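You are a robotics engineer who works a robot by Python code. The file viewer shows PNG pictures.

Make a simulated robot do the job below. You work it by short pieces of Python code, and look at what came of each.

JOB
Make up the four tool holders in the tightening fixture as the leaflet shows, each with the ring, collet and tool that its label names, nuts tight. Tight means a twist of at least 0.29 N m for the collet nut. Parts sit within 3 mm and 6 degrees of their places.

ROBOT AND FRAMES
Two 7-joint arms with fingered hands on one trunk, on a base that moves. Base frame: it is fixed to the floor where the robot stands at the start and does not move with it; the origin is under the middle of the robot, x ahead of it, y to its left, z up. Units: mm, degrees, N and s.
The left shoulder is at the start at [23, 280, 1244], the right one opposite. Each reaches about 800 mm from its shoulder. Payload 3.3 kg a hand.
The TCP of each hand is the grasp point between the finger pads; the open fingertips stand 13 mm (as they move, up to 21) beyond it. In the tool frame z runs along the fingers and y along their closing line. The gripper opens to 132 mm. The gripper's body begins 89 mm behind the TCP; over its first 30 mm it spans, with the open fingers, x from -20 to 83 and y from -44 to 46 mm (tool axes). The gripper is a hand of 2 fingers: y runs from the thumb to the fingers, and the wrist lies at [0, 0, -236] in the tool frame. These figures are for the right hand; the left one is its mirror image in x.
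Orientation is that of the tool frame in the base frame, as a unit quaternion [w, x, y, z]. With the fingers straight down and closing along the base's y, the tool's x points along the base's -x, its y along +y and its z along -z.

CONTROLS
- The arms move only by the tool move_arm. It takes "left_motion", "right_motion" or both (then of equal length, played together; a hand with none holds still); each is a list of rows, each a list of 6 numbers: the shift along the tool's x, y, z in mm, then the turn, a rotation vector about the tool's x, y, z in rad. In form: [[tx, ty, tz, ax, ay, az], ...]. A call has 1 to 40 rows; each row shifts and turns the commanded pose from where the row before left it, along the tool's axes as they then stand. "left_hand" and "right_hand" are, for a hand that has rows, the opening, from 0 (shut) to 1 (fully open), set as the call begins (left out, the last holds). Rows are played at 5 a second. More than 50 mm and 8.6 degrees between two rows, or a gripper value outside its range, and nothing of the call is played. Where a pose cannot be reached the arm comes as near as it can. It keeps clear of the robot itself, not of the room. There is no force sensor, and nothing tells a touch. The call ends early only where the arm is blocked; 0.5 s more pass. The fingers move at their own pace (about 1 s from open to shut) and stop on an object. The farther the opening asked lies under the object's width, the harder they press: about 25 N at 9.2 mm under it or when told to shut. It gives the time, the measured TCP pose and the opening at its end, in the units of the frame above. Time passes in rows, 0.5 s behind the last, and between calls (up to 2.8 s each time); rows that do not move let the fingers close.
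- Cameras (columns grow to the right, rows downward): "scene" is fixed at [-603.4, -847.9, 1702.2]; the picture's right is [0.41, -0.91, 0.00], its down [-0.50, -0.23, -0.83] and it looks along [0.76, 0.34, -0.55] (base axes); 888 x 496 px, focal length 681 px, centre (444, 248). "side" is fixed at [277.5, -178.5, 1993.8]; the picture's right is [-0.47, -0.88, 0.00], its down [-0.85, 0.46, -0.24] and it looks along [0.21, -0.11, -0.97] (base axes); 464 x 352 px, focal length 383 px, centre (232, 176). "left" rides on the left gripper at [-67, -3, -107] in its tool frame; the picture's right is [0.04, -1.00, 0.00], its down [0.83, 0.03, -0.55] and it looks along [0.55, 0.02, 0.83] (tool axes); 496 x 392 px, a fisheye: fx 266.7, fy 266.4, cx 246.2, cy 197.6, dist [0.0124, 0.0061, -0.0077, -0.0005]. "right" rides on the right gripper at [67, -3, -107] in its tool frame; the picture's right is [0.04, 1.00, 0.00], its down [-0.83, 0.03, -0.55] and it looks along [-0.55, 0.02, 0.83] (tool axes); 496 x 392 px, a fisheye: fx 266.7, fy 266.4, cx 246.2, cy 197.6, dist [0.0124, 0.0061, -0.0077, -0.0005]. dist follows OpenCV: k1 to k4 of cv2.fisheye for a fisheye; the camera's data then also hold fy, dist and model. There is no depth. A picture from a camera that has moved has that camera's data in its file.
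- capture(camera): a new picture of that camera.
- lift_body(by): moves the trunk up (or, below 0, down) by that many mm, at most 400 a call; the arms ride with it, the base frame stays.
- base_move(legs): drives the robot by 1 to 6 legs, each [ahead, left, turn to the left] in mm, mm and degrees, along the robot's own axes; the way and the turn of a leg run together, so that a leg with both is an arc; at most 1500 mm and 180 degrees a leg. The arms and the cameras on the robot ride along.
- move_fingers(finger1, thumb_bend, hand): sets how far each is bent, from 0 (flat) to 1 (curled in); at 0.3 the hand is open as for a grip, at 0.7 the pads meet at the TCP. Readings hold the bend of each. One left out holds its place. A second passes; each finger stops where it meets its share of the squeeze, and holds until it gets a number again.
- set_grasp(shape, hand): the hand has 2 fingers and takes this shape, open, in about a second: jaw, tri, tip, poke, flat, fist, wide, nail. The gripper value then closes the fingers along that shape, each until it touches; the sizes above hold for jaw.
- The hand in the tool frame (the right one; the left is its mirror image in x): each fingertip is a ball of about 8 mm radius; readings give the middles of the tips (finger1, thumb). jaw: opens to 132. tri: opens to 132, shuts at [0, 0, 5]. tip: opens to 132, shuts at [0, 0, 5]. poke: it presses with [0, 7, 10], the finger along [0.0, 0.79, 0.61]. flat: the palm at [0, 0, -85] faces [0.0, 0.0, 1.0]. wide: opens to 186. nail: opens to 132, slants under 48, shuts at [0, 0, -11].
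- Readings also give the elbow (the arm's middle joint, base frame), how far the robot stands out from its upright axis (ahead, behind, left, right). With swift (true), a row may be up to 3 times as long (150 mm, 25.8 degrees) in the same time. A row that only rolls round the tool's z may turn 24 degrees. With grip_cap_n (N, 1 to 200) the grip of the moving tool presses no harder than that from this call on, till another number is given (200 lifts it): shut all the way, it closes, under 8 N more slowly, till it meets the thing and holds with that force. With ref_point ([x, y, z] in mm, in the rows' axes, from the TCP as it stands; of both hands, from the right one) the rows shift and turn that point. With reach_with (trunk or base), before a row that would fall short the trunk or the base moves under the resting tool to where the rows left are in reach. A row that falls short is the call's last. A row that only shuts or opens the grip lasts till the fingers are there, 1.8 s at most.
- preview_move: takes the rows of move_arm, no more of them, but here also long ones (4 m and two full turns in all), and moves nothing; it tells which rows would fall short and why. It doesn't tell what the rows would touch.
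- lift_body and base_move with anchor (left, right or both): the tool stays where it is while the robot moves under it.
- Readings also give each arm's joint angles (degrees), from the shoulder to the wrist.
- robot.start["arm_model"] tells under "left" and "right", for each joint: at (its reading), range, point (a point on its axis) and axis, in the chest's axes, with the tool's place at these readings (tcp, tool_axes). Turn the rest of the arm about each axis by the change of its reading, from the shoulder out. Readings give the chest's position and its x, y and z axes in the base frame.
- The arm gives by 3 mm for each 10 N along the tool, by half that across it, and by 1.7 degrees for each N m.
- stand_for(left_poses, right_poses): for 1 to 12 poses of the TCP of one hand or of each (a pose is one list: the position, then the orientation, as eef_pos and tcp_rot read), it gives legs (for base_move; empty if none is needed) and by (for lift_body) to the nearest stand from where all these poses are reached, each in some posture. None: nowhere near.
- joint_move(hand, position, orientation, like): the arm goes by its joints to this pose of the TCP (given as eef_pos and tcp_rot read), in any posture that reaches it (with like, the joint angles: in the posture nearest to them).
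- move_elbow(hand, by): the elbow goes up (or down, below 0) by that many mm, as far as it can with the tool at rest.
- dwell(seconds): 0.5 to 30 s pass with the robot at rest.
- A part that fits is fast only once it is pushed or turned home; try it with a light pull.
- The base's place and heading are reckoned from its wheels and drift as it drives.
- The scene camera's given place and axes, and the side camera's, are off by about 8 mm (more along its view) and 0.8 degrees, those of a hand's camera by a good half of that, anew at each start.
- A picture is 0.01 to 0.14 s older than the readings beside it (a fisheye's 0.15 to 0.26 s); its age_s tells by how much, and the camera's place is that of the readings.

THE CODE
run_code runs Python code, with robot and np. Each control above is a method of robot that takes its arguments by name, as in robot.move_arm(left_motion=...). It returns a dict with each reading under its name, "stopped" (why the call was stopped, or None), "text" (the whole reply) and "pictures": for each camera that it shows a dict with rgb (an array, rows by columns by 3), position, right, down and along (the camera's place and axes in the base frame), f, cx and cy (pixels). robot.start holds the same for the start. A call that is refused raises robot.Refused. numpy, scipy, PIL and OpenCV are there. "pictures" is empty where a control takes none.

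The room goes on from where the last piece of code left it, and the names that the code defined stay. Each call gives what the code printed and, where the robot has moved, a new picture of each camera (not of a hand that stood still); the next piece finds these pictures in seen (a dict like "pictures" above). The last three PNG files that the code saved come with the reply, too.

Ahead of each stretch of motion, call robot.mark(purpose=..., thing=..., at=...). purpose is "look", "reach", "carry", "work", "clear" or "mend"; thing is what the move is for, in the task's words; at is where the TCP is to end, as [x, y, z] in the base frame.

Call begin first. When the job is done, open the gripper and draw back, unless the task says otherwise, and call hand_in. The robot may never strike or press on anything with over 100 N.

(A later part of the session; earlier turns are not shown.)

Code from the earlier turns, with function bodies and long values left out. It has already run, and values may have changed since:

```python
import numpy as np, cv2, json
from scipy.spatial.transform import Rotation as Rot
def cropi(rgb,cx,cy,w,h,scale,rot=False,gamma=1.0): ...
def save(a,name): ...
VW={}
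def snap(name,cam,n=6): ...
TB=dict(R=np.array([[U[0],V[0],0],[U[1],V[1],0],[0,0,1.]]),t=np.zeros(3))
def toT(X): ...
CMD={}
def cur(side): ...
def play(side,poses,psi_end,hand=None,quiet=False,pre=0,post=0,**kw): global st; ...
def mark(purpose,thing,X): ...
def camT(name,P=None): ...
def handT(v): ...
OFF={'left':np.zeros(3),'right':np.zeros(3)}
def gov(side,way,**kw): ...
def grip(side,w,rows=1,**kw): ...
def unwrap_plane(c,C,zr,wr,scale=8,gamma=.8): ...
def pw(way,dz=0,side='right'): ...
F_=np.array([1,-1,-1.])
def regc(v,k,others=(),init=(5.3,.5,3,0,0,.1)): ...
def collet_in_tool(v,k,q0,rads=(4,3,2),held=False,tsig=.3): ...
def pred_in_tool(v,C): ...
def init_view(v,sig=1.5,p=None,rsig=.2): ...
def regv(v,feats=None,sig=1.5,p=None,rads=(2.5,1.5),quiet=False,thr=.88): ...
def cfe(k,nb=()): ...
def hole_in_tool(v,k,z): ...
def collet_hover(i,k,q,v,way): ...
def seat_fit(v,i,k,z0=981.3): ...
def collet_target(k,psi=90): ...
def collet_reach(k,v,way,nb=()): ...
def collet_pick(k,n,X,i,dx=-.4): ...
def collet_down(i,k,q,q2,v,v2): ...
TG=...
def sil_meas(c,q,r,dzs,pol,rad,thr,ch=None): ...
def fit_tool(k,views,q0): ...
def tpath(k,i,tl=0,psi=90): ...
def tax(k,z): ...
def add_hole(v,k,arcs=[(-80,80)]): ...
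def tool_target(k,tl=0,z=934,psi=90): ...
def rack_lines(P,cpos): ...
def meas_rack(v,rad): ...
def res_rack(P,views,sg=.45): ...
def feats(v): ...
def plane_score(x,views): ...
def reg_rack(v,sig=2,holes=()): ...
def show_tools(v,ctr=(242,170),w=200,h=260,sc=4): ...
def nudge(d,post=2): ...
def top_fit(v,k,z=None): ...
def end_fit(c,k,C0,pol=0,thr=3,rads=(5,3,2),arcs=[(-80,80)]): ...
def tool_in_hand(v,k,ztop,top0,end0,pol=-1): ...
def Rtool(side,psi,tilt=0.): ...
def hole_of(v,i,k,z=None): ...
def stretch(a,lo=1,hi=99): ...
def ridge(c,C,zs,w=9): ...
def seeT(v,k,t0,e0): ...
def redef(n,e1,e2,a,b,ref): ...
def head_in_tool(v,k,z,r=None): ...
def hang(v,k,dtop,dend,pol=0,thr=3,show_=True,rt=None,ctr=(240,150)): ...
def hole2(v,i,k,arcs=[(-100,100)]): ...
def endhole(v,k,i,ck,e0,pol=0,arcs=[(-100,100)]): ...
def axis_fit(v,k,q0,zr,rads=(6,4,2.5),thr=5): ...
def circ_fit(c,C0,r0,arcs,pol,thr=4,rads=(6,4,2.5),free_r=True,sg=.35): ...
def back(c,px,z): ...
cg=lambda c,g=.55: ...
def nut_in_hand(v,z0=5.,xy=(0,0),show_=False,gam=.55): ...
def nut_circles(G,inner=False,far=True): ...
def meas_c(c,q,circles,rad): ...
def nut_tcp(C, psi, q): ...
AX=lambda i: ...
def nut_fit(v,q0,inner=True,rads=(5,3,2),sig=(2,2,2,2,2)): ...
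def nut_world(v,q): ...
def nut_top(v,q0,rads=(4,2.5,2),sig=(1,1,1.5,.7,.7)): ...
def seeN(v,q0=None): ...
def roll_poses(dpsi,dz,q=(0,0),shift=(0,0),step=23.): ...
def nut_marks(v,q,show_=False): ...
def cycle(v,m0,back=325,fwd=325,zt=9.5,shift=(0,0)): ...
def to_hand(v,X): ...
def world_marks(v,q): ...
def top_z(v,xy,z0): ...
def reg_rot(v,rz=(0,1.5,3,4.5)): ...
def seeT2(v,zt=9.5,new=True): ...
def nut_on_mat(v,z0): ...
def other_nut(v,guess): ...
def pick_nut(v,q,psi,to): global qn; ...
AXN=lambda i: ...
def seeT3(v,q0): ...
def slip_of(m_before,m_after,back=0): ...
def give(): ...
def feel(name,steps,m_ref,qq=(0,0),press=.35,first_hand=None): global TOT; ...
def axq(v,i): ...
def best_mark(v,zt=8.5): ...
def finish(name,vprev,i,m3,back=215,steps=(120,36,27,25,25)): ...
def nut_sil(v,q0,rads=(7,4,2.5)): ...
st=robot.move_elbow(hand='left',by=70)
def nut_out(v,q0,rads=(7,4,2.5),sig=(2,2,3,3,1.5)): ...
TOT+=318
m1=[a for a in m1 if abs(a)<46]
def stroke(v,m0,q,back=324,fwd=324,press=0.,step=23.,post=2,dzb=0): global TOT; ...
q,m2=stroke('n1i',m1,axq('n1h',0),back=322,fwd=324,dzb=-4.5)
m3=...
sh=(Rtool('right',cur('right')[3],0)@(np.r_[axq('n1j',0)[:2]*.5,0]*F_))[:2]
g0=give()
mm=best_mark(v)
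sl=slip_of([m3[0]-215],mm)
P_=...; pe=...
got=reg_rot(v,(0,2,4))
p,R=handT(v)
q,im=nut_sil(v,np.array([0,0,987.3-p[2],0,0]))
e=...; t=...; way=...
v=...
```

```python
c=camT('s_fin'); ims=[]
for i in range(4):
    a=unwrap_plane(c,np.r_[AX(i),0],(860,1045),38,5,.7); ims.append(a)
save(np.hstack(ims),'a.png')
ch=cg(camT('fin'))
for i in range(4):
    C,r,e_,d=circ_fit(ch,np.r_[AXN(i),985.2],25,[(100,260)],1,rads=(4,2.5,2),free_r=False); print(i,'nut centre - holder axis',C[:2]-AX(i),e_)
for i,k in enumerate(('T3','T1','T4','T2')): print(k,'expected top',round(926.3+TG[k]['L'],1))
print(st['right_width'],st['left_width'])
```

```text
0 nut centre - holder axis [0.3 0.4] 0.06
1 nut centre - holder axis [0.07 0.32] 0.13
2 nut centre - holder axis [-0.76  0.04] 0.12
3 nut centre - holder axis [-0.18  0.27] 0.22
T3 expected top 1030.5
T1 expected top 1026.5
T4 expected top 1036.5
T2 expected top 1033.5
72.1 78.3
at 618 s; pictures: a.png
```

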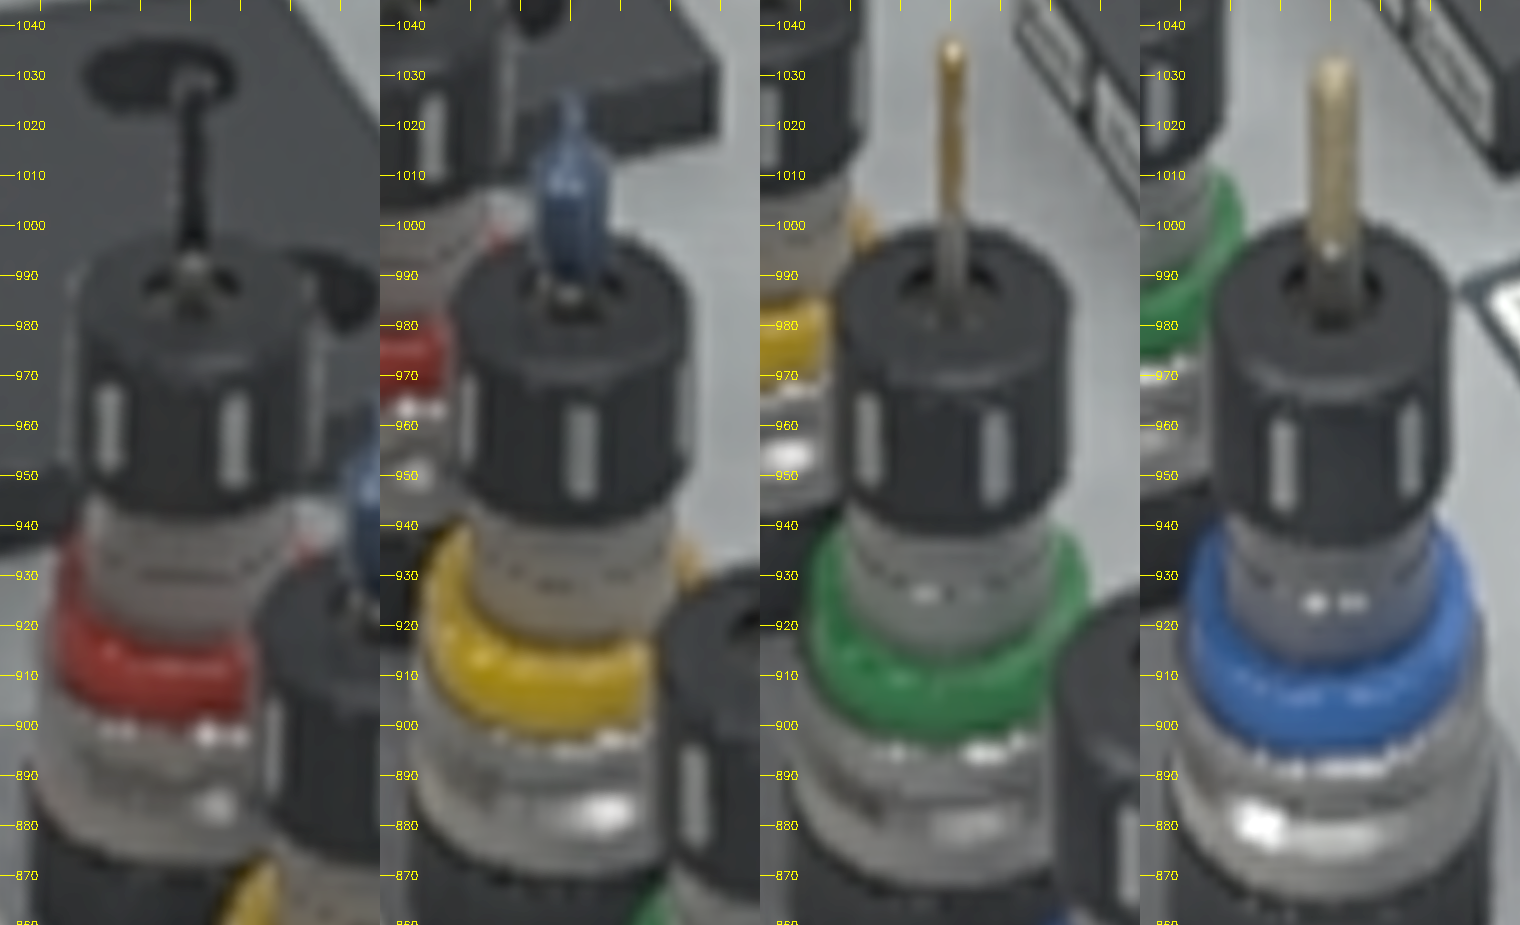

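Request:
hand_in()

```text
Handed in.
```

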